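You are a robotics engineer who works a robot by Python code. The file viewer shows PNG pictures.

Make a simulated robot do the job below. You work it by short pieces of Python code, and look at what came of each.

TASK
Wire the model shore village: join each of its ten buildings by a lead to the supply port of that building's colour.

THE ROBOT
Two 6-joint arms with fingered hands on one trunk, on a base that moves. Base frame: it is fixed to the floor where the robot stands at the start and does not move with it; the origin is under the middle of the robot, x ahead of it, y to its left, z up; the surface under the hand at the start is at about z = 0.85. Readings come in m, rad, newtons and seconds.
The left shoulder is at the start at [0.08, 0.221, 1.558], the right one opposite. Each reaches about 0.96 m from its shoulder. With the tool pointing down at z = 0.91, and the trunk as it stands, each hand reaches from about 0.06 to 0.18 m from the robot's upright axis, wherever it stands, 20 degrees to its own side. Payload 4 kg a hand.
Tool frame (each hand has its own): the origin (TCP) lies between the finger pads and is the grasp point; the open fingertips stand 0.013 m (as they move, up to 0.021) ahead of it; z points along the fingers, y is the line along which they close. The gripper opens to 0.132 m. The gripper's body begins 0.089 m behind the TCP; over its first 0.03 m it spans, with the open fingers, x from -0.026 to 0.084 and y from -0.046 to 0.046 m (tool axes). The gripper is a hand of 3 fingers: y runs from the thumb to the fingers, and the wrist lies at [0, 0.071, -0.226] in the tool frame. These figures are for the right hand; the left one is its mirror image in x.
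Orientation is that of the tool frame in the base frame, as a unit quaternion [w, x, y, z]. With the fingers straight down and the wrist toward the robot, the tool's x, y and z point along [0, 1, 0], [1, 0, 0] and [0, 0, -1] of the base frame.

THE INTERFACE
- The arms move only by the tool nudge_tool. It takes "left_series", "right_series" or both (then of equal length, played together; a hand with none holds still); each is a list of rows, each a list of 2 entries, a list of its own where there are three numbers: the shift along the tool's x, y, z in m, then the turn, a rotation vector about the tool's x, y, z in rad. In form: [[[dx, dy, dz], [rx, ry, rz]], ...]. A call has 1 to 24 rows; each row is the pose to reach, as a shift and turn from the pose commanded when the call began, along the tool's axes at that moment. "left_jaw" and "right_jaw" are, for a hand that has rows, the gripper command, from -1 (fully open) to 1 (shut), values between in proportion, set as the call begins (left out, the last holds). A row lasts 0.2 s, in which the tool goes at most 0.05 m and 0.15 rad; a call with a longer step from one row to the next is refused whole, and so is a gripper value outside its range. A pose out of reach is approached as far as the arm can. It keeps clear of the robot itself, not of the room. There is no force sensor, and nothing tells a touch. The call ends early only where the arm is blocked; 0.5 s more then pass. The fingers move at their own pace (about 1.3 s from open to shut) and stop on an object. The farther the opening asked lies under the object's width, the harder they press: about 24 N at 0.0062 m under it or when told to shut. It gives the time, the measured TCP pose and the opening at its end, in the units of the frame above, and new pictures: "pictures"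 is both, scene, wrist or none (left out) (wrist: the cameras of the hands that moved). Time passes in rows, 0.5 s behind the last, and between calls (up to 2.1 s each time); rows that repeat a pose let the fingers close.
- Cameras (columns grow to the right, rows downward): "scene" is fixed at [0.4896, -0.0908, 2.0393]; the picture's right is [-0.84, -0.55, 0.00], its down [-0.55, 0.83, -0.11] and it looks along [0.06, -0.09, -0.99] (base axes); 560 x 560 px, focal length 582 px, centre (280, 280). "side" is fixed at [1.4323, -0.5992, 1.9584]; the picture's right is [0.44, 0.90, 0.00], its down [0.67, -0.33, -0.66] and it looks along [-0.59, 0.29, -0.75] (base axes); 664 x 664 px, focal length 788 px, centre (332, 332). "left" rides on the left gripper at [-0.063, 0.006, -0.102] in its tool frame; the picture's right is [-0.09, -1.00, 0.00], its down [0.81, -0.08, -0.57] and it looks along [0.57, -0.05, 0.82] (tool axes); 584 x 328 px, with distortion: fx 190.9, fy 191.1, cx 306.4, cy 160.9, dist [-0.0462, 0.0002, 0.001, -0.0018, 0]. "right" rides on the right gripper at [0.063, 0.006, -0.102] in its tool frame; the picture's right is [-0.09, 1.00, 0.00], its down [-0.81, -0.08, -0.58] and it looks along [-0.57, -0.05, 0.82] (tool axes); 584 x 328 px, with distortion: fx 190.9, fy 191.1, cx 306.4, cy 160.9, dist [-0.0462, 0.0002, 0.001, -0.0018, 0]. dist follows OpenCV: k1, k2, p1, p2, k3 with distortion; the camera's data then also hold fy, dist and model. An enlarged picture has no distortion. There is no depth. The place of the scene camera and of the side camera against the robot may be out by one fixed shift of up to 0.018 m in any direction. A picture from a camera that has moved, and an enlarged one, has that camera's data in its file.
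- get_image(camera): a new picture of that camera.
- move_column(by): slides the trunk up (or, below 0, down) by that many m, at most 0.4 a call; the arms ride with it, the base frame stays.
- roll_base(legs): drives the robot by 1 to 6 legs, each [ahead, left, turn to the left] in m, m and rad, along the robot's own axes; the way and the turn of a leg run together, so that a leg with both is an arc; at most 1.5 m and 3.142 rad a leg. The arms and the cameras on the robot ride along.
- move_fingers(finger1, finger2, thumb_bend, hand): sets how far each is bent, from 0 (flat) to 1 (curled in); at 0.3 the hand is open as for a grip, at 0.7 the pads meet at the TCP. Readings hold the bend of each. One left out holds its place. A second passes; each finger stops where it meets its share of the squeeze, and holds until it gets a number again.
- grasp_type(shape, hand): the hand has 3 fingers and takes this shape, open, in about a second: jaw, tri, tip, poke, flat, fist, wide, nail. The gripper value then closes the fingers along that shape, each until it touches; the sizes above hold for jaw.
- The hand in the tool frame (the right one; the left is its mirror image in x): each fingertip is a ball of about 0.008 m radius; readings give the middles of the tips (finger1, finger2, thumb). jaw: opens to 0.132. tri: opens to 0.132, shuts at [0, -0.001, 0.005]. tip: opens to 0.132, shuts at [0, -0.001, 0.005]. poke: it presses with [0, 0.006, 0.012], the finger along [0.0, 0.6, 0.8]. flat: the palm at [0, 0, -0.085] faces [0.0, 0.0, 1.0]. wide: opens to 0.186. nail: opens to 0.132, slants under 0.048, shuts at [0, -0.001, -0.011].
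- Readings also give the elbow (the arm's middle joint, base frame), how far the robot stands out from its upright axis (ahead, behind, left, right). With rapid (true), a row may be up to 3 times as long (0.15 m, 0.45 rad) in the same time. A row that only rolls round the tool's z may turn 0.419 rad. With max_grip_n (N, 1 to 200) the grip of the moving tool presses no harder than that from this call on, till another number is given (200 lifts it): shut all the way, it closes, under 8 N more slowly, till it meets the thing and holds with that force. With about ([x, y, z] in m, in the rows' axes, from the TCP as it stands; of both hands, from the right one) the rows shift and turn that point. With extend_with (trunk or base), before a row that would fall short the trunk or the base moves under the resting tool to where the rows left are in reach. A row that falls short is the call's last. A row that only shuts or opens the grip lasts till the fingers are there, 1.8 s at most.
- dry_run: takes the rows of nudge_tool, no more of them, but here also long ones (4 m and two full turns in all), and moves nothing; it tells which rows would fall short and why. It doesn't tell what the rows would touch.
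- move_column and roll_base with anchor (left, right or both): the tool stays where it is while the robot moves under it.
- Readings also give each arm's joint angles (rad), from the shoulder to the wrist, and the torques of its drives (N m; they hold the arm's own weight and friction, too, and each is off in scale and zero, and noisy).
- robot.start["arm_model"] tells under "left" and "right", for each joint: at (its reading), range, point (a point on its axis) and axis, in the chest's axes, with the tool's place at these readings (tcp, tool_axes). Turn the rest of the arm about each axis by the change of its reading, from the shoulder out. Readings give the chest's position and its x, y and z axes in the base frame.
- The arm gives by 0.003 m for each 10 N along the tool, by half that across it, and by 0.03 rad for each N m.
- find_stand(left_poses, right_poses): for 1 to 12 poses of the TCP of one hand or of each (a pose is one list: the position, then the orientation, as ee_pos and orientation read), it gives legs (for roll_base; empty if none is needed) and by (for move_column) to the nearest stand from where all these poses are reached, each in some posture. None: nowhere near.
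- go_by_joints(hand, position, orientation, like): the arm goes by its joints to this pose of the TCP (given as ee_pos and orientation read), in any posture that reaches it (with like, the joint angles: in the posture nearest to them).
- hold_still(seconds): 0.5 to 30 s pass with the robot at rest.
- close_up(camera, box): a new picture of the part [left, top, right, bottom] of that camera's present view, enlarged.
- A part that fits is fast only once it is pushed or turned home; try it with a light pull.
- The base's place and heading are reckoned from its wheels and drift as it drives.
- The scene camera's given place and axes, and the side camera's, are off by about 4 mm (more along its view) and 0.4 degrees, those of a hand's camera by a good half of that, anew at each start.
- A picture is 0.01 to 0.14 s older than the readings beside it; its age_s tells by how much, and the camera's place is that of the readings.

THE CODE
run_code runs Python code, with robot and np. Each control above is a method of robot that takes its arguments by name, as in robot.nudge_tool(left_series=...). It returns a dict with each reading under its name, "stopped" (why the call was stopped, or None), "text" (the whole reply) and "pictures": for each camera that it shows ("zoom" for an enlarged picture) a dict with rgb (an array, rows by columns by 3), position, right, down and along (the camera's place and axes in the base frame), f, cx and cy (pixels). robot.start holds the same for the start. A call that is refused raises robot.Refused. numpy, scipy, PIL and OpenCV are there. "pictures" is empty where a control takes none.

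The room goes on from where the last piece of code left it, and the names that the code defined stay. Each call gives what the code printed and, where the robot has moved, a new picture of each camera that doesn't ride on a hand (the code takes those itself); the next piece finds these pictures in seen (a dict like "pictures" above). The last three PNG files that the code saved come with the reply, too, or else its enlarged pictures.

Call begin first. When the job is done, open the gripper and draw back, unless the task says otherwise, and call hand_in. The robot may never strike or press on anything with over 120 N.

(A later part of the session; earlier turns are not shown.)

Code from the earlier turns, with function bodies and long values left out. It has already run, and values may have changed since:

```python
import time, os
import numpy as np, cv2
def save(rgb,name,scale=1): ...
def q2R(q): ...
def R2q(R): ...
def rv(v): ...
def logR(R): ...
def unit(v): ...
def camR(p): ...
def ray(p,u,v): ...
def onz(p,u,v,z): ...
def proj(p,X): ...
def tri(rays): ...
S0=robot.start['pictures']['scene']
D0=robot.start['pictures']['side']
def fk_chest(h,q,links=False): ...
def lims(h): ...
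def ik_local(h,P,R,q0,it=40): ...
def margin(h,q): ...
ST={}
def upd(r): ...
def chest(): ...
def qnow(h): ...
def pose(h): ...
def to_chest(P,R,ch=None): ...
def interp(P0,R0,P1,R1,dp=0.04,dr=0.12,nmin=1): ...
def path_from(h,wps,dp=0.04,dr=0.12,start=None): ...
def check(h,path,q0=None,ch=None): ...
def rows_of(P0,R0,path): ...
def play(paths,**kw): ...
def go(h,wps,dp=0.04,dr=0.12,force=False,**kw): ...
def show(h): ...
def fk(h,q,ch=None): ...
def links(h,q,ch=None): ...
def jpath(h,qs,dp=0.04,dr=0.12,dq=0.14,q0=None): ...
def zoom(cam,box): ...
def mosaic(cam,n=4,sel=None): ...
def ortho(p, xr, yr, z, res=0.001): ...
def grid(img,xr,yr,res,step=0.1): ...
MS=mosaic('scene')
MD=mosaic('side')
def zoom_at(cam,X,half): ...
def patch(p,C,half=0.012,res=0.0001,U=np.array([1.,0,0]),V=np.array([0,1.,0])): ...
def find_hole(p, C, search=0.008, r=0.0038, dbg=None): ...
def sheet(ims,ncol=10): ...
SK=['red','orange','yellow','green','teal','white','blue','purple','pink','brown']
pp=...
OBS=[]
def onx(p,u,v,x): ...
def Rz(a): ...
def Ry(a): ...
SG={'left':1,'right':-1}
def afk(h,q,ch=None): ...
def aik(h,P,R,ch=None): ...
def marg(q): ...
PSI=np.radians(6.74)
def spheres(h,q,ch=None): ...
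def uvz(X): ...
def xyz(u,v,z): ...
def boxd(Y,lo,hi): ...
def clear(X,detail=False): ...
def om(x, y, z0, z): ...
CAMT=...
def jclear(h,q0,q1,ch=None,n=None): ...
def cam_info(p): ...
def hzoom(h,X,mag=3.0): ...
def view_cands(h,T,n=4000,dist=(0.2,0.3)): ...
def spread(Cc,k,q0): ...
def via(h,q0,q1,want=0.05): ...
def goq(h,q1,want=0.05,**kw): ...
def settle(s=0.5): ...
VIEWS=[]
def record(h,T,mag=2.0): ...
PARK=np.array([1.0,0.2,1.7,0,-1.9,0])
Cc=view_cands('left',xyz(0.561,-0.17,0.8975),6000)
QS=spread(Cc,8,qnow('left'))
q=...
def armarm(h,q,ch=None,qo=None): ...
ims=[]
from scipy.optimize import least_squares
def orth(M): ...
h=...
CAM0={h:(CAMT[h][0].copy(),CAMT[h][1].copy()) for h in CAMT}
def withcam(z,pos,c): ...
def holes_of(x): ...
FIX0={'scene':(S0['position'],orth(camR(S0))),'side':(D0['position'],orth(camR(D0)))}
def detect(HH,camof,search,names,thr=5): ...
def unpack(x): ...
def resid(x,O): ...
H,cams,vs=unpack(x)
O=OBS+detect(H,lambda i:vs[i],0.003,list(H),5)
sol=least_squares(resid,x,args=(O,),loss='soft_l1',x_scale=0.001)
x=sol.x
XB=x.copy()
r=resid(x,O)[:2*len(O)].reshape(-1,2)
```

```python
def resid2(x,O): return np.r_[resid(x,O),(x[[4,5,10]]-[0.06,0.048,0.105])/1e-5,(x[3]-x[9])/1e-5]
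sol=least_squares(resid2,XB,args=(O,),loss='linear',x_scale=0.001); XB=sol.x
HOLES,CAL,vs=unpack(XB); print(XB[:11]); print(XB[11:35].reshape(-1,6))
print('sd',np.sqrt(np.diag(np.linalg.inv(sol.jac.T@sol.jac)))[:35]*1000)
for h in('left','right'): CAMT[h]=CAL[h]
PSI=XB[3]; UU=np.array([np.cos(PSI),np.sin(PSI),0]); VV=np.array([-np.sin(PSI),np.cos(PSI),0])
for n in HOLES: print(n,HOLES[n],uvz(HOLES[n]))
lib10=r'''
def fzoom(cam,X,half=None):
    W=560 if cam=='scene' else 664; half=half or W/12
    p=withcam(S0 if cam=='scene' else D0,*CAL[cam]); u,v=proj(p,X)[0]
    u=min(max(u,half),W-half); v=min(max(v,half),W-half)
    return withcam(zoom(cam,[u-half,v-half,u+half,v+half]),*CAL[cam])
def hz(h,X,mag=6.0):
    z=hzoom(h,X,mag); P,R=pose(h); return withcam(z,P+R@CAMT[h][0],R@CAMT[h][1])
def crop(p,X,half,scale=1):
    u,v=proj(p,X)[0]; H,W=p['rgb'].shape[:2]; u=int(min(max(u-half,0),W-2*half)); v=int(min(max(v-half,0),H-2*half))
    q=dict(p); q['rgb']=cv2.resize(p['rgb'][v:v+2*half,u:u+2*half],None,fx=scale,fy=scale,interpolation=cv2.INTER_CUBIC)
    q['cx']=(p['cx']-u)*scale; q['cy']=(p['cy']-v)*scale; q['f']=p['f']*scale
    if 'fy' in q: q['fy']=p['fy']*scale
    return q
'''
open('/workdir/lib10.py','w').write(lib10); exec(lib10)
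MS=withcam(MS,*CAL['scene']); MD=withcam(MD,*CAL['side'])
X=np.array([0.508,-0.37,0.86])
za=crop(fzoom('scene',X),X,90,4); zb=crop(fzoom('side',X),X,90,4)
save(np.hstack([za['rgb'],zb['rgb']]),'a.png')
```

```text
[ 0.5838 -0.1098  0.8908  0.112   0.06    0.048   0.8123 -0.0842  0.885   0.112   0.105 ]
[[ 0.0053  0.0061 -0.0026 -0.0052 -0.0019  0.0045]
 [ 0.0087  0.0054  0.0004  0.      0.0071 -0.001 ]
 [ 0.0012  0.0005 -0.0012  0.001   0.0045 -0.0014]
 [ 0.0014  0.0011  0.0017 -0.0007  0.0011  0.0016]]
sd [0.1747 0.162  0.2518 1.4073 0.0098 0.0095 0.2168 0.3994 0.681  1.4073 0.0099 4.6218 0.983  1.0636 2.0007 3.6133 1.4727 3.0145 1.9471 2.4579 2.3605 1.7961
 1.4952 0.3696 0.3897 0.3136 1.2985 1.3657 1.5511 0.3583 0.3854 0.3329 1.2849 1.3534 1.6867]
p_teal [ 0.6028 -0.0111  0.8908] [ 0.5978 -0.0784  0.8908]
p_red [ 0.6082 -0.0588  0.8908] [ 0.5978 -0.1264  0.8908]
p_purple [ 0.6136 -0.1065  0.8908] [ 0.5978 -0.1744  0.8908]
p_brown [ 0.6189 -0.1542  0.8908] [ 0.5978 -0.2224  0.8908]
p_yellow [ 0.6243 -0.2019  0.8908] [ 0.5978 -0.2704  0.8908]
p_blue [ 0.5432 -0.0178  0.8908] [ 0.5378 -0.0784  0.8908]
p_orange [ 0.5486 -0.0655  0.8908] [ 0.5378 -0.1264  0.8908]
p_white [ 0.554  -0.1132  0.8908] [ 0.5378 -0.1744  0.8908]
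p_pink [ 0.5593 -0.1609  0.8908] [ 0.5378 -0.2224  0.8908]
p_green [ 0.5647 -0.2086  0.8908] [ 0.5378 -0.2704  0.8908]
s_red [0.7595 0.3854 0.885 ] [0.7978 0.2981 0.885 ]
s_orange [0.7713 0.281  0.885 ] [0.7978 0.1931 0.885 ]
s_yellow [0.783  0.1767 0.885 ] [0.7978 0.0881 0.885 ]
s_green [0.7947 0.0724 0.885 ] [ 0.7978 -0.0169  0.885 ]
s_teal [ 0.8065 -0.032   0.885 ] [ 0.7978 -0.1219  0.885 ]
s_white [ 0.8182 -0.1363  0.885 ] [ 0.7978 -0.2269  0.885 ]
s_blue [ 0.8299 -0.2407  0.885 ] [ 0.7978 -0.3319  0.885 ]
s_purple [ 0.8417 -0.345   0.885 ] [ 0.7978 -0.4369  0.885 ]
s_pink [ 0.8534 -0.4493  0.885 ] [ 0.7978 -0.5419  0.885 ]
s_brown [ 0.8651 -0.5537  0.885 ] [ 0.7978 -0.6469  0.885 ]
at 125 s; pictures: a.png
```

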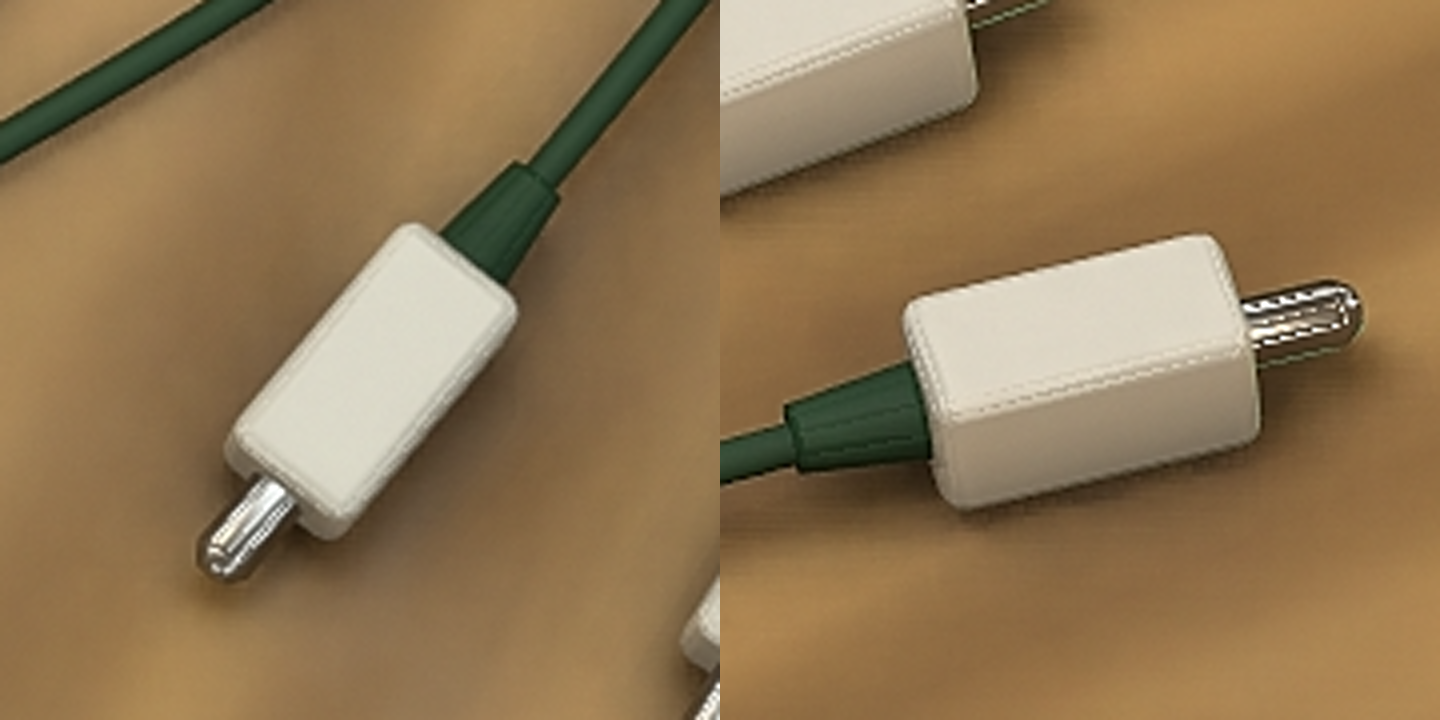

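```python
lib11=r'''
from scipy.ndimage import map_coordinates, gaussian_filter1d
from scipy.optimize import least_squares
PD=dict(L=0.025,W=0.013,H=0.013,r=0.0012,pl=0.010,pr=0.0025,cl=0.010,c0=0.0036,c1=0.0025)
def _sph(n=160):
    i=np.arange(n)+.5; ph=np.arccos(1-2*i/n); th=np.pi*(1+5**.5)*i
    return np.c_[np.cos(th)*np.sin(ph),np.sin(th)*np.sin(ph),np.cos(ph)]
SPH=_sph(); _t=np.linspace(0,2*np.pi,40,endpoint=False); CIR=np.c_[0*_t,np.cos(_t),np.sin(_t)]
COR=np.array([[a,b,c] for a in(-1,1) for b in(-1,1) for c in(-1,1)],float)
def parts(d=None):
    # plug frame: x to the pin, z up when lying
    d=d or PD; hb=np.array([d['L'],d['W'],d['H']])/2-d['r']
    body=(COR[:,None]*hb+SPH[None]*d['r']).reshape(-1,3)
    pin=np.vstack([CIR*d['pr']+[d['L']/2,0,0],CIR*d['pr']+[d['L']/2+d['pl']-d['pr'],0,0],SPH*d['pr']+[d['L']/2+d['pl']-d['pr'],0,0]])
    cone=np.vstack([CIR*d['c0']-[d['L']/2,0,0],CIR*d['c1']-[d['L']/2+d['cl'],0,0]])
    return [body,pin,cone]
def whiteness(c):
    c=np.asarray(c,float); mx=c.max(-1); mn=c.min(-1)
    return np.clip((mn/(mx+1)-0.55)/0.15,0,1)*np.clip((mx-45)/35,0,1)
def silh(p,C,R,occ=None,d=None,step=0.0007,use=(0,1,2)):
    PT=parts(d); out=[]; hulls=[]; dep=np.dot(C-p['position'],p['along']); ppm=p['f']/dep
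    for V in PT:
        uv=proj(p,C+V@R.T); idx=cv2.convexHull(uv.astype(np.float32),returnPoints=False)[:,0]; hulls.append((idx,uv[idx]))
    for k,(idx,uv) in enumerate(hulls):
        if k not in use: continue
        e=np.roll(uv,-1,0)-uv; ln=np.linalg.norm(e,axis=1); cum=np.r_[0,np.cumsum(ln)]; cen=uv.mean(0)
        for s in np.arange(0,cum[-1],max(step*ppm,1.5)):
            j=min(np.searchsorted(cum,s,'right')-1,len(idx)-1); t=(s-cum[j])/max(ln[j],1e-9); pt=uv[j]+t*e[j]
            n=np.array([e[j,1],-e[j,0]])/max(ln[j],1e-9)
            if n@(pt-cen)<0: n=-n
            if any(cv2.pointPolygonTest(hulls[m][1].astype(np.float32),(float(pt[0]),float(pt[1])),True)>-0.0005*ppm for m in range(3) if m!=k): continue
            out.append((k,idx[j],idx[(j+1)%len(idx)],t,pt[0],pt[1],n[0],n[1]))
    out=np.array(out)
    if occ is not None and len(out):
        X=C+model_pts(out,PT)@R.T; D=X-p['position']; dist=np.linalg.norm(D,axis=1); D/=dist[:,None]
        O=occ[:,:3]-p['position']; al=D@O.T; pe=np.sqrt(np.maximum((O*O).sum(1)[None]-al**2,0))
        out=out[~((pe<occ[None,:,3])&(al<dist[:,None]+0.004)).any(1)]
    return out,ppm
def model_pts(s,PT):
    X=np.zeros((len(s),3))
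    for k in range(3):
        m=s[:,0]==k; X[m]=PT[k][s[m,1].astype(int)]*(1-s[m,3:4])+PT[k][s[m,2].astype(int)]*s[m,3:4]
    return X
def edges(p,s,ppm,rng_m):
    K=max(3.0,rng_m*ppm); w=max(1.2,0.00025*ppm); ts=np.arange(-K-3*w,K+3*w+.01,0.5)
    U=s[:,4:5]+ts*s[:,6:7]-.5; V=s[:,5:6]+ts*s[:,7:8]-.5; H,W=p['rgb'].shape[:2]
    prof=np.stack([map_coordinates(p['rgb'][...,c].astype(np.float32),[V,U],order=1,mode='nearest') for c in range(3)],-1)
    g=gaussian_filter1d(prof,w,axis=1,order=1)*w*2.5; sm=gaussian_filter1d(prof,w*.7,axis=1); o=int(round(3*w))
    ins=np.roll(sm,o,1); outs=np.roll(sm,-o,1); mag=np.linalg.norm(g,axis=2)
    wi,wo=whiteness(ins),whiteness(outs)
    gi=np.clip((ins[...,1]/(ins[...,0]+1)-1.05)/0.2,0,1); go_=np.clip((outs[...,1]/(outs[...,0]+1)-1.05)/0.2,0,1)
    fac=np.where(s[:,0:1]==0,wi*(1-0.7*wo),np.where(s[:,0:1]==2,gi*(1-0.7*go_),1-0.6*wo))
    sc=np.sqrt(mag)*fac*np.exp(-0.5*(ts/(K*1.0))**2); sc[:,np.abs(ts)>K]=0
    j=sc.argmax(1); ii=np.arange(len(s))
    for _ in range(3):
        j=np.clip(j,1,len(ts)-2); j=j+np.stack([mag[ii,j-1],mag[ii,j],mag[ii,j+1]],1).argmax(1)-1
    j=np.clip(j,1,len(ts)-2); a,b,c=mag[ii,j-1],mag[ii,j],mag[ii,j+1]; t=ts[j]+0.5*np.clip(0.5*(a-c)/np.minimum(a-2*b+c,-1e-6),-1,1)
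    ok=(sc.max(1)>1.6)&(s[:,4]>2)&(s[:,4]<W-2)&(s[:,5]>2)&(s[:,5]<H-2)
    return t,ok
def fit_plug(views,C,R,rngs=(0.003,0.002,0.0012,0.0008,0.0006),prior=None,occ=None,use=(0,1,2),dims=None,wts=None):
    """prior: function(C,R)->residuals"""
    C=np.array(C,float); R=R.copy(); d=dict(PD); dims=dims or []
    for rg in rngs:
        data=[]
        for vi,p in enumerate(views):
            s,ppm=silh(p,C,R,occ,d,use=use)
            if not len(s): continue
            t,ok=edges(p,s,ppm,rg); s=s[ok]; t=t[ok]
            data.append((p,s,s[:,4:6]+t[:,None]*s[:,6:8],ppm*max(0.0001,0.6/ppm)/(1 if wts is None else wts[vi])))
        def res(x):
            dd=dict(d)
            for k,n in enumerate(dims): dd[n]=d[n]+x[6+k]
            PT=parts(dd); C2=C+x[:3]; R2=R@rv(x[3:6]); r=[]
            for p,s,e,sg in data:
                if len(s): r.append(((proj(p,C2+model_pts(s,PT)@R2.T)-e)*s[:,6:8]).sum(1)/sg*np.where(s[:,0]==1,0.5,1))
            r=np.concatenate(r) if r else np.zeros(0); k=max(1.0,rg/0.0008); r=np.sign(r)*k*np.sqrt(np.log1p((r/k)**2))
            return np.r_[r,x[:3]/0.003,x[3:6]/0.3,x[6:]/0.002,[] if prior is None else prior(C2,R2)]
        so=least_squares(res,np.zeros(6+len(dims)),x_scale=np.r_[[.001]*3,[.05]*3,[.001]*len(dims)],max_nfev=15); x=so.x
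        C=C+x[:3]; R=R@rv(x[3:6])
        for k,n in enumerate(dims): d[n]+=x[6+k]
    n=sum(len(s) for _,s,_,_ in data); rr=so.fun[:n]
    return C,R,dict(n=n,inl=int((np.abs(rr)<1.0).sum()),d=d,data=data,cov=np.linalg.inv(so.jac.T@so.jac))
def draw_fit(p,C,R,half=None,size=360,data=None,d=None):
    ppm=p['f']/np.dot(C-p['position'],p['along']); H,W=p['rgb'].shape[:2]; half=int(min(half or 0.028*ppm,H//2,W//2)); q=crop(p,C,half,size/(2*half)); im=np.ascontiguousarray(q['rgb'])
    for V in parts(d):
        hl=cv2.convexHull(proj(q,C+V@R.T).astype(np.float32))[:,0]; cv2.polylines(im,[np.round((hl-.5)*16).astype(np.int32)],True,(255,0,255),1,cv2.LINE_AA,4)
    return im
def flatR(yaw): return Rz(yaw)
def flat_prior(z=None,sz=0.0003,sa=0.02):
    return lambda C,R: np.r_[R[2,0]/sa,R[2,1]/sa,0 if z is None else (C[2]-z)/sz]
'''
open('/workdir/lib11.py','w').write(lib11); exec(lib11)
# (pin tip, body centre) read from the first map, which used the uncalibrated camera at z=0.86
raw={'A1':((.771,-.470),(.7525,-.480)),'A2':((.747,-.437),(.728,-.446)),'B1':((.729,-.633),(.715,-.619)),'B2':((.705,-.667),(.689,-.654)),
'C1':((.614,-.687),(.613,-.668)),'C2':((.572,-.689),(.569,-.670)),'D1':((.673,-.404),(.661,-.423)),'D2':((.637,-.383),(.626,-.401)),
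'E1':((.624,-.307),(.616,-.328)),'E2':((.589,-.288),(.579,-.308)),'F1':((.505,-.362),(.503,-.385)),'F2':((.462,-.371),(.463,-.393)),
'G1':((.714,.156),(.713,.177)),'G2':((.673,.151),(.672,.172)),'H1':((.634,.087),(.628,.107)),'H2':((.588,.082),(.585,.103)),
'I1':((.526,.092),(.519,.112)),'I2':((.467,.098),(.469,.119)),'J1':((.473,.019),(.468,.040)),'J2':((.432,.009),(.427,.029))}
PL={}; ims=[]
t0=time.time()
for n,(a,b) in raw.items():
    A=onz(MS,*proj(dict(MS,**{k:S0[k] for k in('position','right','down','along')}),[*a,0.86])[0],0.8615); B=onz(MS,*proj(dict(MS,**{k:S0[k] for k in('position','right','down','along')}),[*b,0.86])[0],0.8615)
    R=flatR(np.arctan2(A[1]-B[1],A[0]-B[0])); vs_=[crop(MS,B,90),crop(MD,B,90)]
    C,R,inf=fit_plug(vs_,B,R,(0.005,0.003,0.002,0.0012,0.001),flat_prior(),dims=['L','W','H','pl','cl'])
    PL[n]=(C,R); print(n,C,round(np.degrees(np.arctan2(R[1,0],R[0,0])),1),inf['n'],inf['inl'],{k:round(float(inf['d'][k])*1000,2) for k in('L','W','H','pl','cl')})
    ims+= [draw_fit(v,C,R,size=180,d=inf['d']) for v in vs_]
print(time.time()-t0); save(sheet(ims,8),'a.png')
```

```text
A1 [ 0.7541 -0.4658  0.859 ] 27.8 240 150 {'L': 24.5, 'W': 8.7, 'H': 17.79, 'pl': 7.72, 'cl': 10.28}
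A2 [ 0.7298 -0.4318  0.8592] 27.0 231 149 {'L': 24.51, 'W': 8.39, 'H': 18.39, 'pl': 6.84, 'cl': 9.83}
B1 [ 0.7145 -0.605   0.857 ] -41.3 262 221 {'L': 24.39, 'W': 12.4, 'H': 12.73, 'pl': 7.72, 'cl': 10.77}
B2 [ 0.6892 -0.6398  0.8569] -37.6 261 219 {'L': 24.35, 'W': 12.51, 'H': 12.6, 'pl': 7.54, 'cl': 10.66}
C1 [ 0.6144 -0.6513  0.8578] -85.1 289 260 {'L': 24.43, 'W': 12.46, 'H': 12.19, 'pl': 9.83, 'cl': 10.35}
C2 [ 0.5704 -0.6534  0.857 ] -79.6 299 232 {'L': 24.43, 'W': 12.71, 'H': 11.95, 'pl': 9.96, 'cl': 12.88}
D1 [ 0.6636 -0.41    0.857 ] 57.8 281 233 {'L': 24.4, 'W': 12.38, 'H': 12.47, 'pl': 8.68, 'cl': 10.48}
D2 [ 0.6285 -0.3876  0.8573] 55.9 279 240 {'L': 24.36, 'W': 12.38, 'H': 12.47, 'pl': 8.83, 'cl': 10.46}
E1 [ 0.6194 -0.3147  0.8571] 66.9 286 243 {'L': 24.43, 'W': 12.58, 'H': 12.04, 'pl': 8.73, 'cl': 10.43}
E2 [ 0.5824 -0.2943  0.8569] 63.8 282 228 {'L': 24.17, 'W': 12.58, 'H': 12.06, 'pl': 8.58, 'cl': 10.3}
F1 [ 0.5065 -0.3698  0.8576] 83.0 282 253 {'L': 24.46, 'W': 12.46, 'H': 12.13, 'pl': 8.45, 'cl': 10.44}
F2 [ 0.4659 -0.378   0.8569] 90.8 284 253 {'L': 24.4, 'W': 12.53, 'H': 11.97, 'pl': 8.44, 'cl': 10.48}
G1 [0.718  0.1888 0.8572] -83.2 236 205 {'L': 24.49, 'W': 12.67, 'H': 12.15, 'pl': 7.77, 'cl': 10.53}
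G2 [0.6763 0.1838 0.8571] -83.2 262 229 {'L': 24.37, 'W': 12.66, 'H': 12.15, 'pl': 7.95, 'cl': 11.17}
H1 [0.6324 0.1193 0.8571] -69.9 253 229 {'L': 24.37, 'W': 12.72, 'H': 12.02, 'pl': 7.19, 'cl': 10.65}
H2 [0.5889 0.115  0.857 ] -78.6 253 227 {'L': 24.34, 'W': 12.63, 'H': 12.17, 'pl': 7.85, 'cl': 10.66}
I1 [0.5245 0.1247 0.8572] -70.2 246 213 {'L': 24.45, 'W': 12.53, 'H': 12.24, 'pl': 7.67, 'cl': 10.87}
I2 [0.4737 0.132  0.857 ] -96.2 266 247 {'L': 24.56, 'W': 12.49, 'H': 12.04, 'pl': 7.98, 'cl': 10.54}
J1 [0.4724 0.0527 0.8569] -76.0 250 221 {'L': 23.95, 'W': 12.65, 'H': 12.06, 'pl': 8.01, 'cl': 10.76}
J2 [0.4317 0.0421 0.8569] -75.9 251 229 {'L': 24.39, 'W': 12.55, 'H': 12.13, 'pl': 7.93, 'cl': 10.6}
13.338658809661865
at 125 s; pictures: a.png
```

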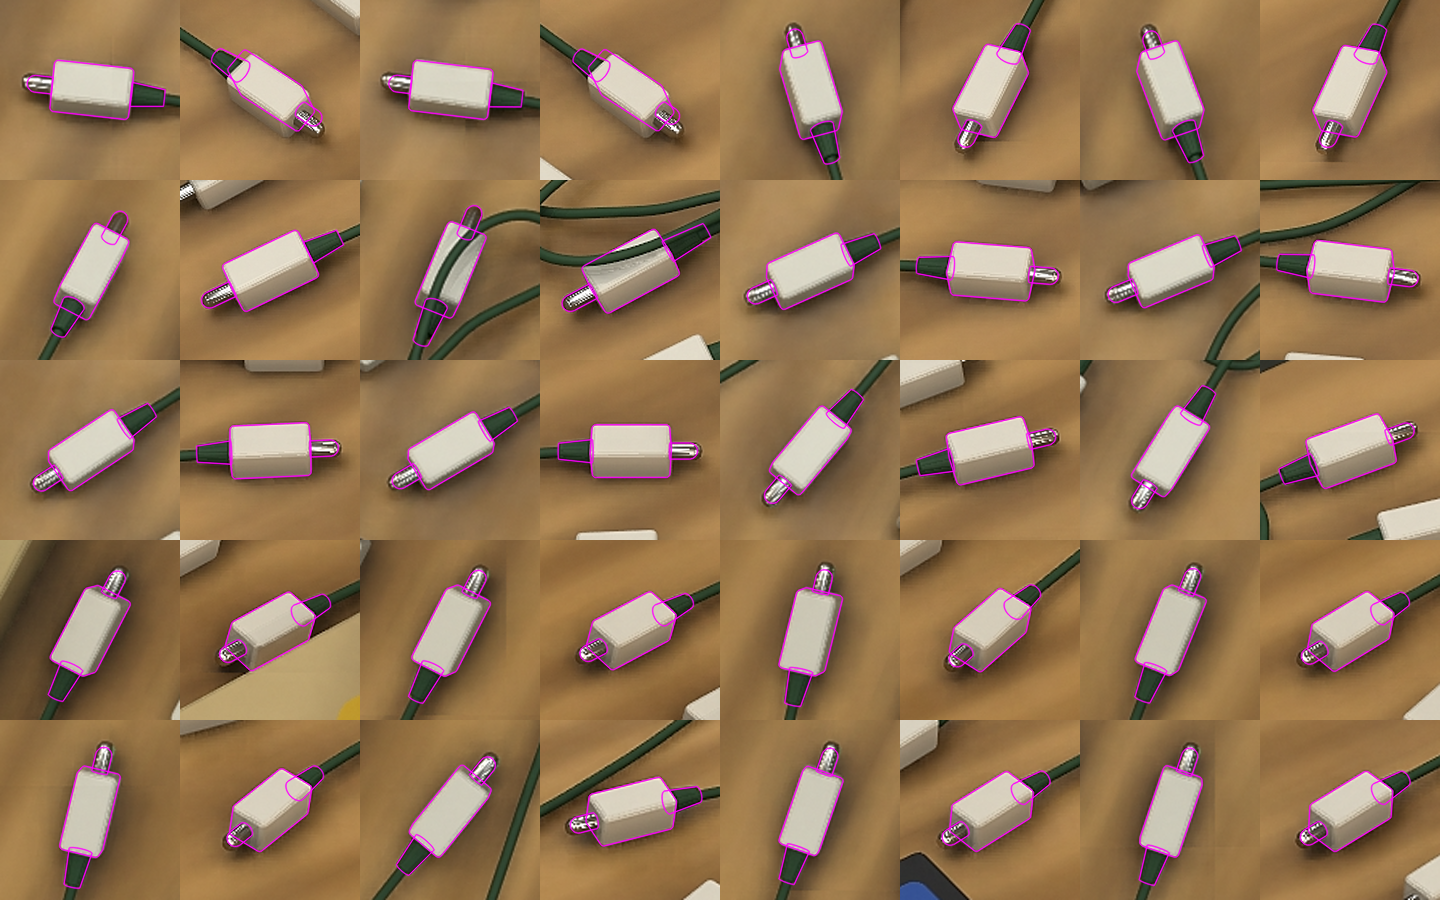

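```python
PD.update(L=0.0243,W=0.0124,H=0.0122,pl=0.0098,cl=0.0104)
ZT=0.8508; ZP=ZT+0.0061
for n in PL:
    C,R=PL[n]; R=flatR(np.arctan2(R[1,0],R[0,0])); C=onz(MS,*proj(MS,C)[0],ZP); vs_=[crop(MS,C,90),crop(MD,C,90)]
    C,R,inf=fit_plug(vs_,C,R,(0.002,0.0012,0.001),flat_prior()); PL[n]=(C,R); print(n,C,uvz(C)[:2],round(np.degrees(np.arctan2(R[1,0],R[0,0])),1),inf['n'],inf['inl'])
lib12=r'''
ENV={'table':([0.368,-0.795,0.80],[1.01,0.445,0.8508]),'box':([0.503,-0.298,0.8],[0.633,-0.051,0.8908]),'board':([0.758,-0.713,0.8],[0.98,0.363,0.885]),
 'houses':([0.85,-0.70,0.8],[0.98,0.35,1.0]),'tower':([0.857,-0.265,0.8],[0.94,-0.19,1.10]),'shelf':([1.02,-0.35,0],[1.5,0.8,1.6])}
SKEW=np.radians(26)
def grip_frame(h,tau=np.radians(50)):
    """pinch centre and plug axes (x pin, z top) in the tool frame"""
    s=-SG[h]; m=np.array([s*np.cos(SKEW),-np.sin(SKEW),0]); z=np.array([0,0,1.])
    a=np.sin(tau)*z-np.cos(tau)*m; up=-np.cos(tau)*z-np.sin(tau)*m
    return np.array([s*0.006,0,0.0047]),np.stack([a,np.cross(up,a),up],1)
def tool_for(C,Rp,G):
    c,Q=G; R=Rp@Q.T; return C-R@c,R
def uprightR(phi):
    """pin down, the plug's top face (and the hand) toward azimuth phi"""
    t=np.array([np.cos(phi),np.sin(phi),0]); a=np.array([0,0,-1.]); return np.stack([a,np.cross(t,a),t],1)
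def chest_at(dz=0,dx=0,dy=0): return np.array([0.004+dx,dy,1.558+dz]),np.eye(3)
def best_q(h,P,R,ch=None):
    s=[q for q in aik(h,P,R,ch) if marg(q)>0.06]
    return s
'''
open('/workdir/lib12.py','w').write(lib12); exec(lib12)
for dz in(-0.1,-0.2,-0.3):
    ch=chest_at(dz); print('== dz',dz)
    for h in('left','right'):
        G=grip_frame(h)
        for n in HOLES:
            if (h=='left' and n in('s_blue','s_purple','s_pink','s_brown')) or (h=='right' and n in('s_red','s_orange','s_yellow')) or n in('p_red','p_brown','p_purple','p_orange','p_pink','p_white'): continue
            s=''
            for ph in range(90,271,15):
                P,R=tool_for(HOLES[n]+[0,0,0.013],uprightR(np.radians(ph)+PSI),G); qs=best_q(h,P,R,ch)
                c=max([clear(spheres(h,q,ch)).min() for q in qs],default=None)
                s+=' .' if c is None else (' x' if c<0.002 else ' O')
            print(h,n.ljust(9),s)
        print(h,'picks',[n+('' if max(clear(spheres(h,q,ch))[1:].min() for q in qs)>-0.001 else '(x)') for n in PL for qs in [best_q(h,*tool_for(PL[n][0]+[0,0,0.003],PL[n][1],G),ch)] if qs])
```

```text
A1 [ 0.7544 -0.4666  0.857 ] [ 0.6975 -0.548 ] 26.4 274 201
A2 [ 0.7301 -0.4326  0.857 ] [ 0.6772 -0.5115] 24.9 274 216
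B1 [ 0.7145 -0.6049  0.857 ] [ 0.6424 -0.681 ] -41.6 272 214
B2 [ 0.6892 -0.6398  0.857 ] [ 0.6134 -0.7129] -38.0 275 220
C1 [ 0.6144 -0.6513  0.8578] [ 0.5377 -0.7159] -85.2 291 256
C2 [ 0.5704 -0.6534  0.857 ] [ 0.4938 -0.7131] -79.4 281 225
D1 [ 0.6636 -0.4101  0.857 ] [ 0.6136 -0.4817] 57.9 289 227
D2 [ 0.6284 -0.3877  0.8573] [ 0.5812 -0.4555] 55.9 285 234
E1 [ 0.6194 -0.3147  0.8571] [ 0.5803 -0.382 ] 66.8 293 242
E2 [ 0.5824 -0.2943  0.8569] [ 0.5458 -0.3575] 63.8 290 238
F1 [ 0.5065 -0.3698  0.8576] [ 0.462  -0.4241] 82.9 289 250
F2 [ 0.4659 -0.378   0.8569] [ 0.4208 -0.4277] 90.9 286 246
G1 [0.7179 0.1888 0.8573] [0.7345 0.1074] -83.4 242 195
G2 [0.6762 0.1839 0.8571] [0.6926 0.1071] -83.3 265 217
H1 [0.6324 0.1194 0.8571] [0.6418 0.0479] -70.0 262 221
H2 [0.5889 0.1151 0.857 ] [0.5981 0.0485] -78.7 263 226
I1 [0.5244 0.1248 0.8572] [0.5351 0.0654] -70.2 253 196
I2 [0.4737 0.132  0.857 ] [0.4855 0.0783] -96.3 268 229
J1 [0.4724 0.0526 0.857 ] [ 0.4753 -0.0005] -75.9 259 219
J2 [0.4317 0.0422 0.8569] [ 0.4337 -0.0063] -75.9 258 221
== dz -0.1
left p_teal     O O O O O O O O O O O . .
left p_yellow   . O O O O O O O . . . . .
left p_blue     . O O O O O O O O O O O .
left p_green    O O O O O O O O O . . . .
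left s_red      . . . . . O O O O O O . .
left s_orange   . . . . . O O O O O O . .
left s_yellow   . . . . O O O O O O . . .
left s_green    . . . . O O O O O . . . .
left s_teal     . . . . . . . . . . . . .
left s_white    . . . . . . . . . . . . .
left picks ['G2', 'H1', 'H2', 'I1', 'I2', 'J1', 'J2']
right p_teal     O O O O O O O O O O O O .
right p_yellow   O O O O O O O O O O . . .
right p_blue     O O O O O O O O O O O . .
right p_green    O O O O O O O O O O . . .
right s_green    . . . . . . . . . . . . .
right s_teal     . . . . O O O . . . . . .
right s_white    . . . O O O O . . . . . .
right s_blue     . . . O O O . . . . . . .
right s_purple   . . . . . . . . . . . . .
right s_pink     . . . . . . . . . . . . .
right s_brown    . . . . . . . . . . . . .
right picks ['A2', 'D1', 'D2', 'E1', 'E2', 'F1', 'F2']
== dz -0.2
left p_teal     . O O O O O O O O O O O O
left p_yellow   O O O O O O O O O . . . .
left p_blue     . O O O O O O O O O O O O
left p_green    O O O O O O O O O O . . .
left s_red      . . . . O O O O O O O x x
left s_orange   . . . O O O O O O O O x .
left s_yellow   . . . O O O O O O O O . .
left s_green    . . . O O O O O O O . . .
left s_teal     . . . O O O O O O . . . .
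left s_white    . . . . . O O . . . . . .
left picks ['G1(x)', 'G2', 'H1', 'H2', 'I1', 'I2', 'J1', 'J2']
right p_teal     O O O O O O O O O O O . .
right p_yellow   O O O O O O O O O . . . .
right p_blue     O O O O O O O O O O O . .
right p_green    O O O O O O O O O . . . .
right s_green    . . . . O O O O O . . . .
right s_teal     . . . O O O O O O . . . .
right s_white    . . O O O O O O O . . . .
right s_blue     . x O O O O O O . . . . .
right s_purple   . x O O O O O . . . . . .
right s_pink     . . O O O . . . . . . . .
right s_brown    . . . . . . . . . . . . .
right picks ['A1', 'A2', 'B1', 'B2', 'C2', 'D1', 'D2', 'E1', 'E2', 'F1', 'F2']
== dz -0.3
left p_teal     . O O O O O O O O O O O O
left p_yellow   O O O O O O O O O O . . .
left p_blue     . O O O O O O O O O O O O
left p_green    O O O O O O O O O O O . .
left s_red      . . . O O O O O O O O x x
left s_orange   . . O O O O O O O O O x x
left s_yellow   . . O O O O O O O O O x .
left s_green    . . O O O O O O O O O . .
left s_teal     . . O O O O O O O O . . .
left s_white    . . . O O O O O . . . . .
left picks ['G1(x)', 'G2', 'H1', 'H2', 'I1', 'I2', 'J1', 'J2']
right p_teal     O O O O O O O O O O . . .
right p_yellow   O O O O O O O O O . . . .
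right p_blue     O O O O O O O O O O . . .
right p_green    O O O O O O O O O . . . .
right s_green    . . . O O O O O O O . . .
right s_teal     . . O O O O O O O O . . .
right s_white    . x O O O O O O O . . . .
right s_blue     . x O O O O O O O . . . .
right s_purple   . x O O O O O O . . . . .
right s_pink     . x O O O O O . . . . . .
right s_brown    . . O O O . . . . . . . .
right picks ['A1', 'A2', 'B1', 'B2', 'D1', 'D2', 'E1', 'E2', 'F1', 'F2']
at 125 s; pictures: none, as the robot has not moved
```

```python
PARK=np.array([1.15,0.55,1.85,0,-1.9,0])
ch=chest_at(-0.27)
for h in('left','right'):
    print(afk(h,PARK,ch)[0],afk(h,PARK,ch)[2:],clear(spheres(h,PARK,ch),True))
r=play({h:jpath(h,[PARK]) for h in('left','right')}); print(r['stopped'])
r=upd(robot.move_column(by=-0.27)); print(r['text'])
```

```text
[0.3532 0.8349 1.0694] (array([0.0784, 0.2208, 1.2884]), array([0.1721, 0.4302, 0.9894]), array([0.2776, 0.666 , 1.2169])) (np.float64(0.12839186068978442), 'table', np.int64(18))
[ 0.3532 -0.8349  1.0694] (array([ 0.0784, -0.2208,  1.2884]), array([ 0.1721, -0.4302,  0.9894]), array([ 0.2776, -0.666 ,  1.2169])) (np.float64(0.20651279426714597), 'table', np.int64(18))
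None
t: 131.6
left_ee_pos: [0.3489, 0.8325, 1.0685]
left_orientation: [0.117, 0.17, 0.808, 0.551]
left_grip_width: 0.0239
left_shape: fingers
left_bend: [0.64, 1.0, 0.65]
left_fingertips: [[-0.0119, 0.0181, 0.0043], [0.012, -0.0217, -0.0441], [-0.0002, -0.0194, 0.0056]]
left_joint angles: [1.161, 0.545, 0.0, 1.864, 0.007, -1.908, -0.002]
left_joint torques: [-0.52, 20.57, 0.14, 6.35, 0.03, 0.9, -0.12]
left_elbow: [0.1732, 0.4295, 0.9938]
right_ee_pos: [0.3496, -0.8344, 1.0675]
right_orientation: [0.552, 0.807, 0.171, 0.119]
right_grip_width: 0.0178
right_shape: fingers
right_bend: [0.66, 1.0, 0.66]
right_fingertips: [[0.0127, 0.0151, 0.0049], [-0.012, -0.0217, -0.0434], [0.0003, -0.0154, 0.0047]]
right_joint angles: [1.166, 0.545, 0.0, 1.857, 0.014, -1.899, -0.009]
right_joint torques: [0.75, 16.93, 0.41, 5.89, 0.18, 0.51, 0.47]
right_elbow: [0.1664, -0.4285, 0.9893]
trunk travel left (down, up): [-0.541, 0.299]
robot x, y, heading: [-0.0017, 0.0036, 0.0]
stands out: [0.387, 0.29, 0.851, 0.852]
chest position: [0.0014, -0.0016, 1.2889]
chest axes: [[1.0, 0.0, -0.0014], [0.0, 1.0, 0.0], [0.0014, 0.0, 1.0]]
at 132 s; pictures: scene, side
```

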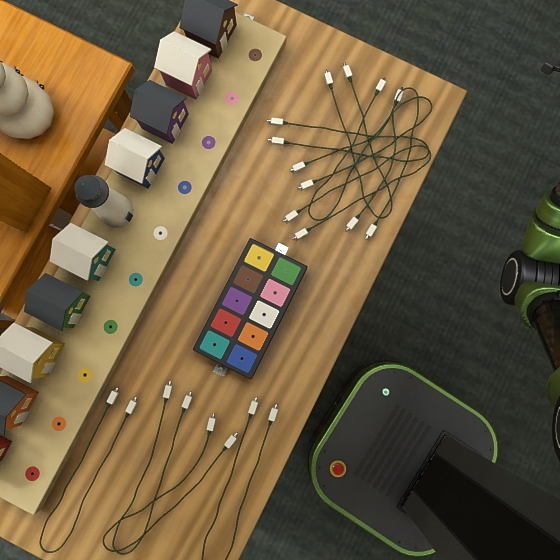

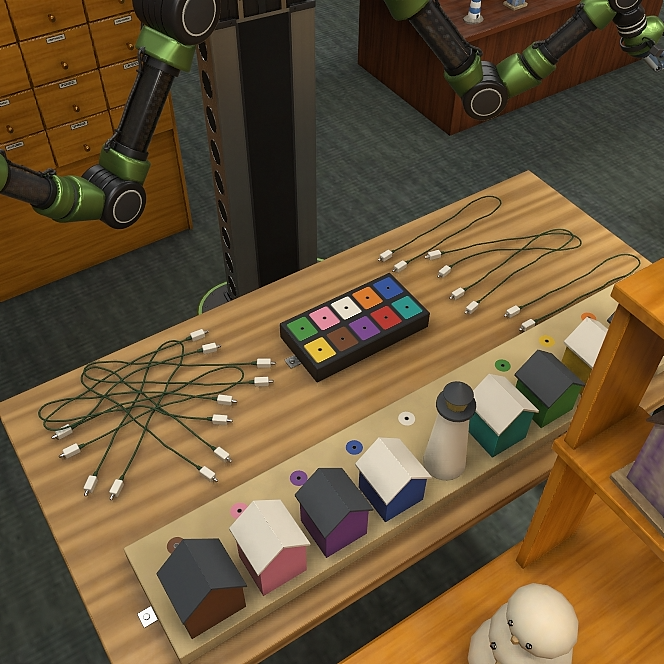

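```python
lib13=r'''
def tips(h): return np.array(ST[h+'_fingertips'])
def fing(h,**k):
    r=upd(robot.move_fingers(hand=h,**k))
    if r['stopped']: print('fingers stopped',r['stopped'])
    return tips(h)
def occ_of(h):
    """finger spheres in the base frame, for masking"""
    P,R=pose(h); t=tips(h); s=-SG[h]; f,th=t[0],t[2]; o=[]
    for k in np.linspace(0,1,4):
        o.append(np.r_[f+k*np.array([0,0.017,-0.013]),0.0092+0.003*k]); o.append(np.r_[th+k*np.array([0,-0.018,-0.02]),0.0094+0.002*k])
    o=np.array(o); o[:,:3]=P+o[:,:3]@R.T; return o
def pick_q(h,P,R,qref=None):
    qs=best_q(h,P,R)
    if not qs: raise RuntimeError('no ik')
    qref=qnow(h) if qref is None else qref
    return min(qs,key=lambda q:np.abs(q-qref).sum())
def fine(h,P,R,dp=0.01,dr=0.05,n=1,**kw):
    for _ in range(n):
        r=go(h,[(P,R)],dp,dr,**kw)
        if r['stopped']: return r
    return r
def err(h,P,R):
    p,r=pose(h); return np.round((p-P)*1000,2),np.round(logR(r@R.T)*1000,1)
'''
open('/workdir/lib13.py','w').write(lib13); exec(lib13)
h='left'; G=grip_frame(h)
print(fing(h,finger1=0.6,thumb_bend=0.68))
C,Rp=PL['G2']; Rp=flatR(np.arctan2(Rp[1,0],Rp[0,0]))
P,R=tool_for(np.r_[C[:2],ZT+0.0085]-0.002*Rp[:,0]+[0,0,0.04],Rp,G)
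qs=best_q(h,P,R); print(qs,[clear(spheres(h,q),True) for q in qs])
q=pick_q(h,P+[0,0,0.06],R); print(via(h,qnow(h),q))
goq(h,q); fine(h,P,R,0.03); print(err(h,P,R)); fine(h,P,R); print(err(h,P,R),qnow(h))
z=hz(h,C,4); C2,R2,inf=fit_plug([z],C,Rp,prior=flat_prior(ZP),occ=occ_of(h)); print(C2-C,logR(R2@Rp.T),inf['n'],inf['inl'])
save(np.hstack([z['rgb'],draw_fit(z,C2,R2,size=327)]),'a.png',1.5); save(robot.get_image(camera=h)['pictures'][h]['rgb'],'b.png',1.5)
```

```text
[[-0.0121  0.0233  0.0052]
 [ 0.012  -0.0217 -0.0441]
 [ 0.0002 -0.0118  0.0049]]
[array([ 0.2107,  0.4714,  1.5105,  0.4855, -1.3557, -2.4473]), array([ 0.2107,  0.4714,  1.5105, -2.6561,  1.3557,  0.6943])] [(np.float64(0.022324755555113013), 'board', np.int64(2)), (np.float64(0.022324755555113013), 'board', np.int64(2))]
[array([ 0.2108,  0.5315,  1.5978,  0.4752, -1.4865, -2.3785])]
(array([1.69, 1.01, 1.85]), array([-3.9, -1. ,  0.8]))
(array([0.69, 0.41, 0.25]), array([-3.5,  1.2,  1.7])) [ 0.211  0.456  1.538  0.489 -1.368 -2.44 ]
[0.0002 0.0024 0.0013] [-0.0102  0.0136 -0.0025] 104 92
at 141 s; pictures: scene, side, a.png, b.png
```

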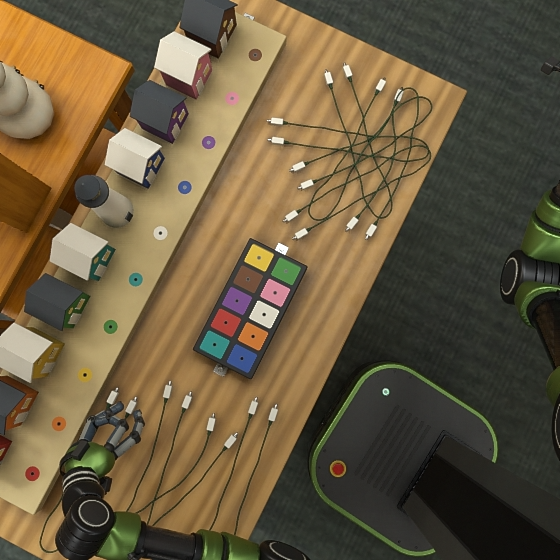

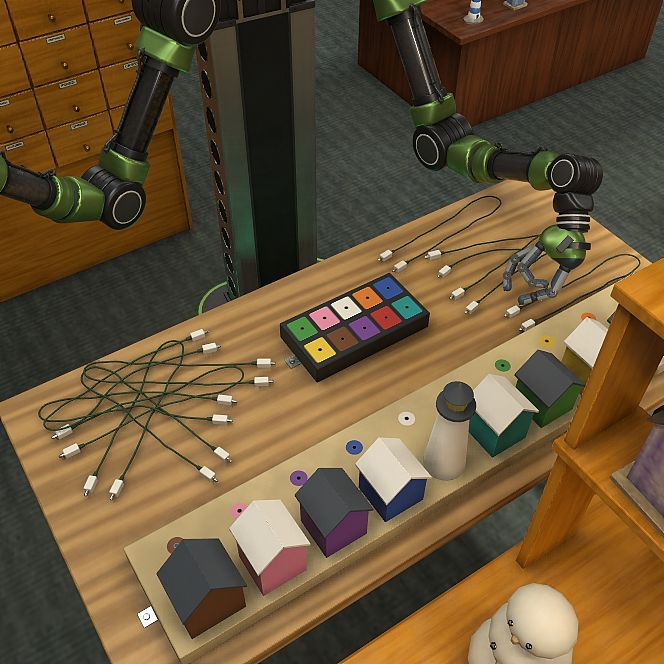

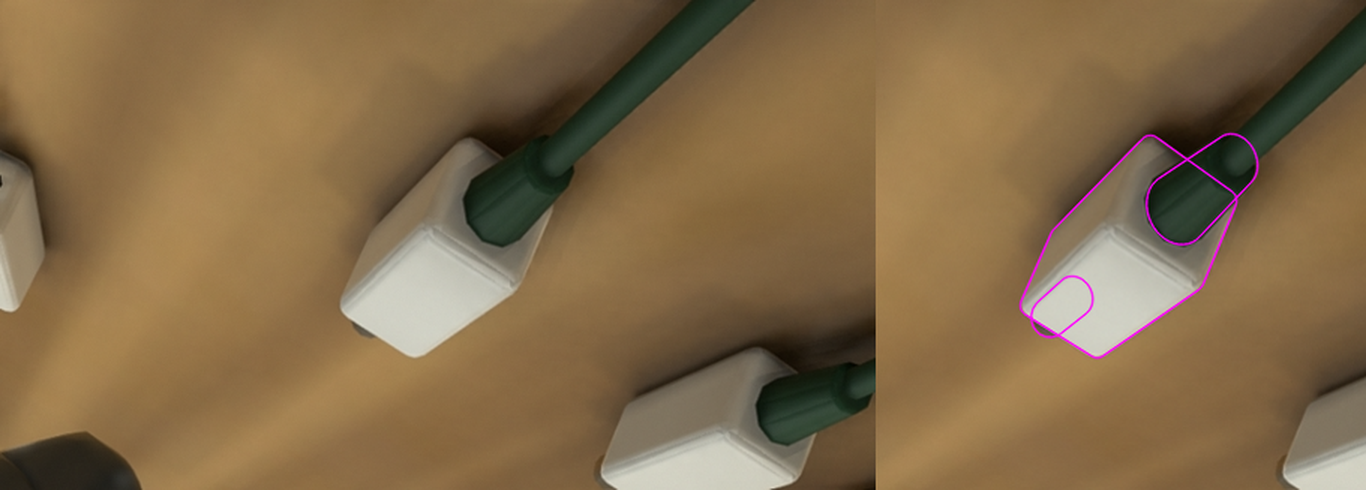

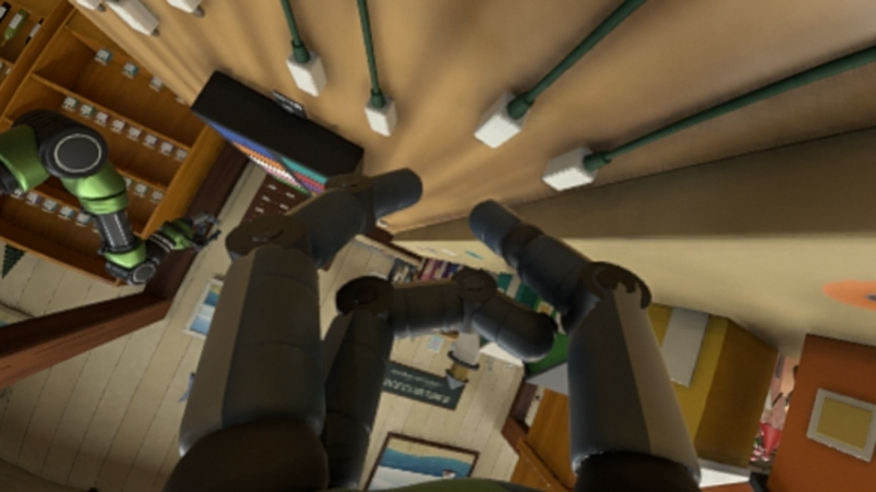

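```python
C0,Rp0=C.copy(),Rp.copy()
def nside(h,Rp): return Rp[:,1]*(-1 if h=='left' else 1)   # from the thumb toward the finger
print(nside(h,Rp), R@np.array([-np.sin(SKEW),np.cos(SKEW),0]))
Pg,R=tool_for(np.r_[C[:2],ZT+0.0085]-0.002*Rp[:,0],Rp,G)
P=Pg+[0,0,0.007]-0.003*nside(h,Rp)
fine(h,P,R,0.008); fine(h,P,R); print(err(h,P,R))
z=hz(h,C,4); C2,R2,inf=fit_plug([z],C,Rp,prior=flat_prior(),occ=occ_of(h)); print(C2-C,logR(R2@Rp.T),inf['n'],inf['inl'])
def draw_tips(p,h,im=None):
    im=np.ascontiguousarray(p['rgb']).copy() if im is None else im; P,R=pose(h)
    for t in tips(h):
        X=P+R@t; pts=proj(p,X+SPH*0.008); hl=cv2.convexHull(pts.astype(np.float32))[:,0]; cv2.polylines(im,[np.round((hl-.5)*16).astype(np.int32)],True,(255,255,0),1,cv2.LINE_AA,4)
    return im
def draw_all(p,h,C,Rp):
    im=draw_tips(p,h)
    for V in parts():
        hl=cv2.convexHull(proj(p,C+V@Rp.T).astype(np.float32))[:,0]; cv2.polylines(im,[np.round((hl-.5)*16).astype(np.int32)],True,(255,0,255),1,cv2.LINE_AA,4)
    return im
save(draw_all(z,h,C2,R2),'a.png',2)
a=crop(fzoom('scene',C),C,130,2.5); b=crop(fzoom('side',C),C,130,2.5)
save(np.hstack([draw_all(a,h,C,Rp),draw_all(b,h,C,Rp)]),'b.png')
```

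```text
[-0.9932 -0.1168 -0.    ] [-0.9932 -0.1168 -0.    ]
(array([-1.19,  0.66, -1.05]), array([ 6.6, -4.7,  0.3]))
[-0.0013  0.0025  0.0003] [-0.0101 -0.0005 -0.0023] 72 59
at 143 s; pictures: scene, side, a.png, b.png
```

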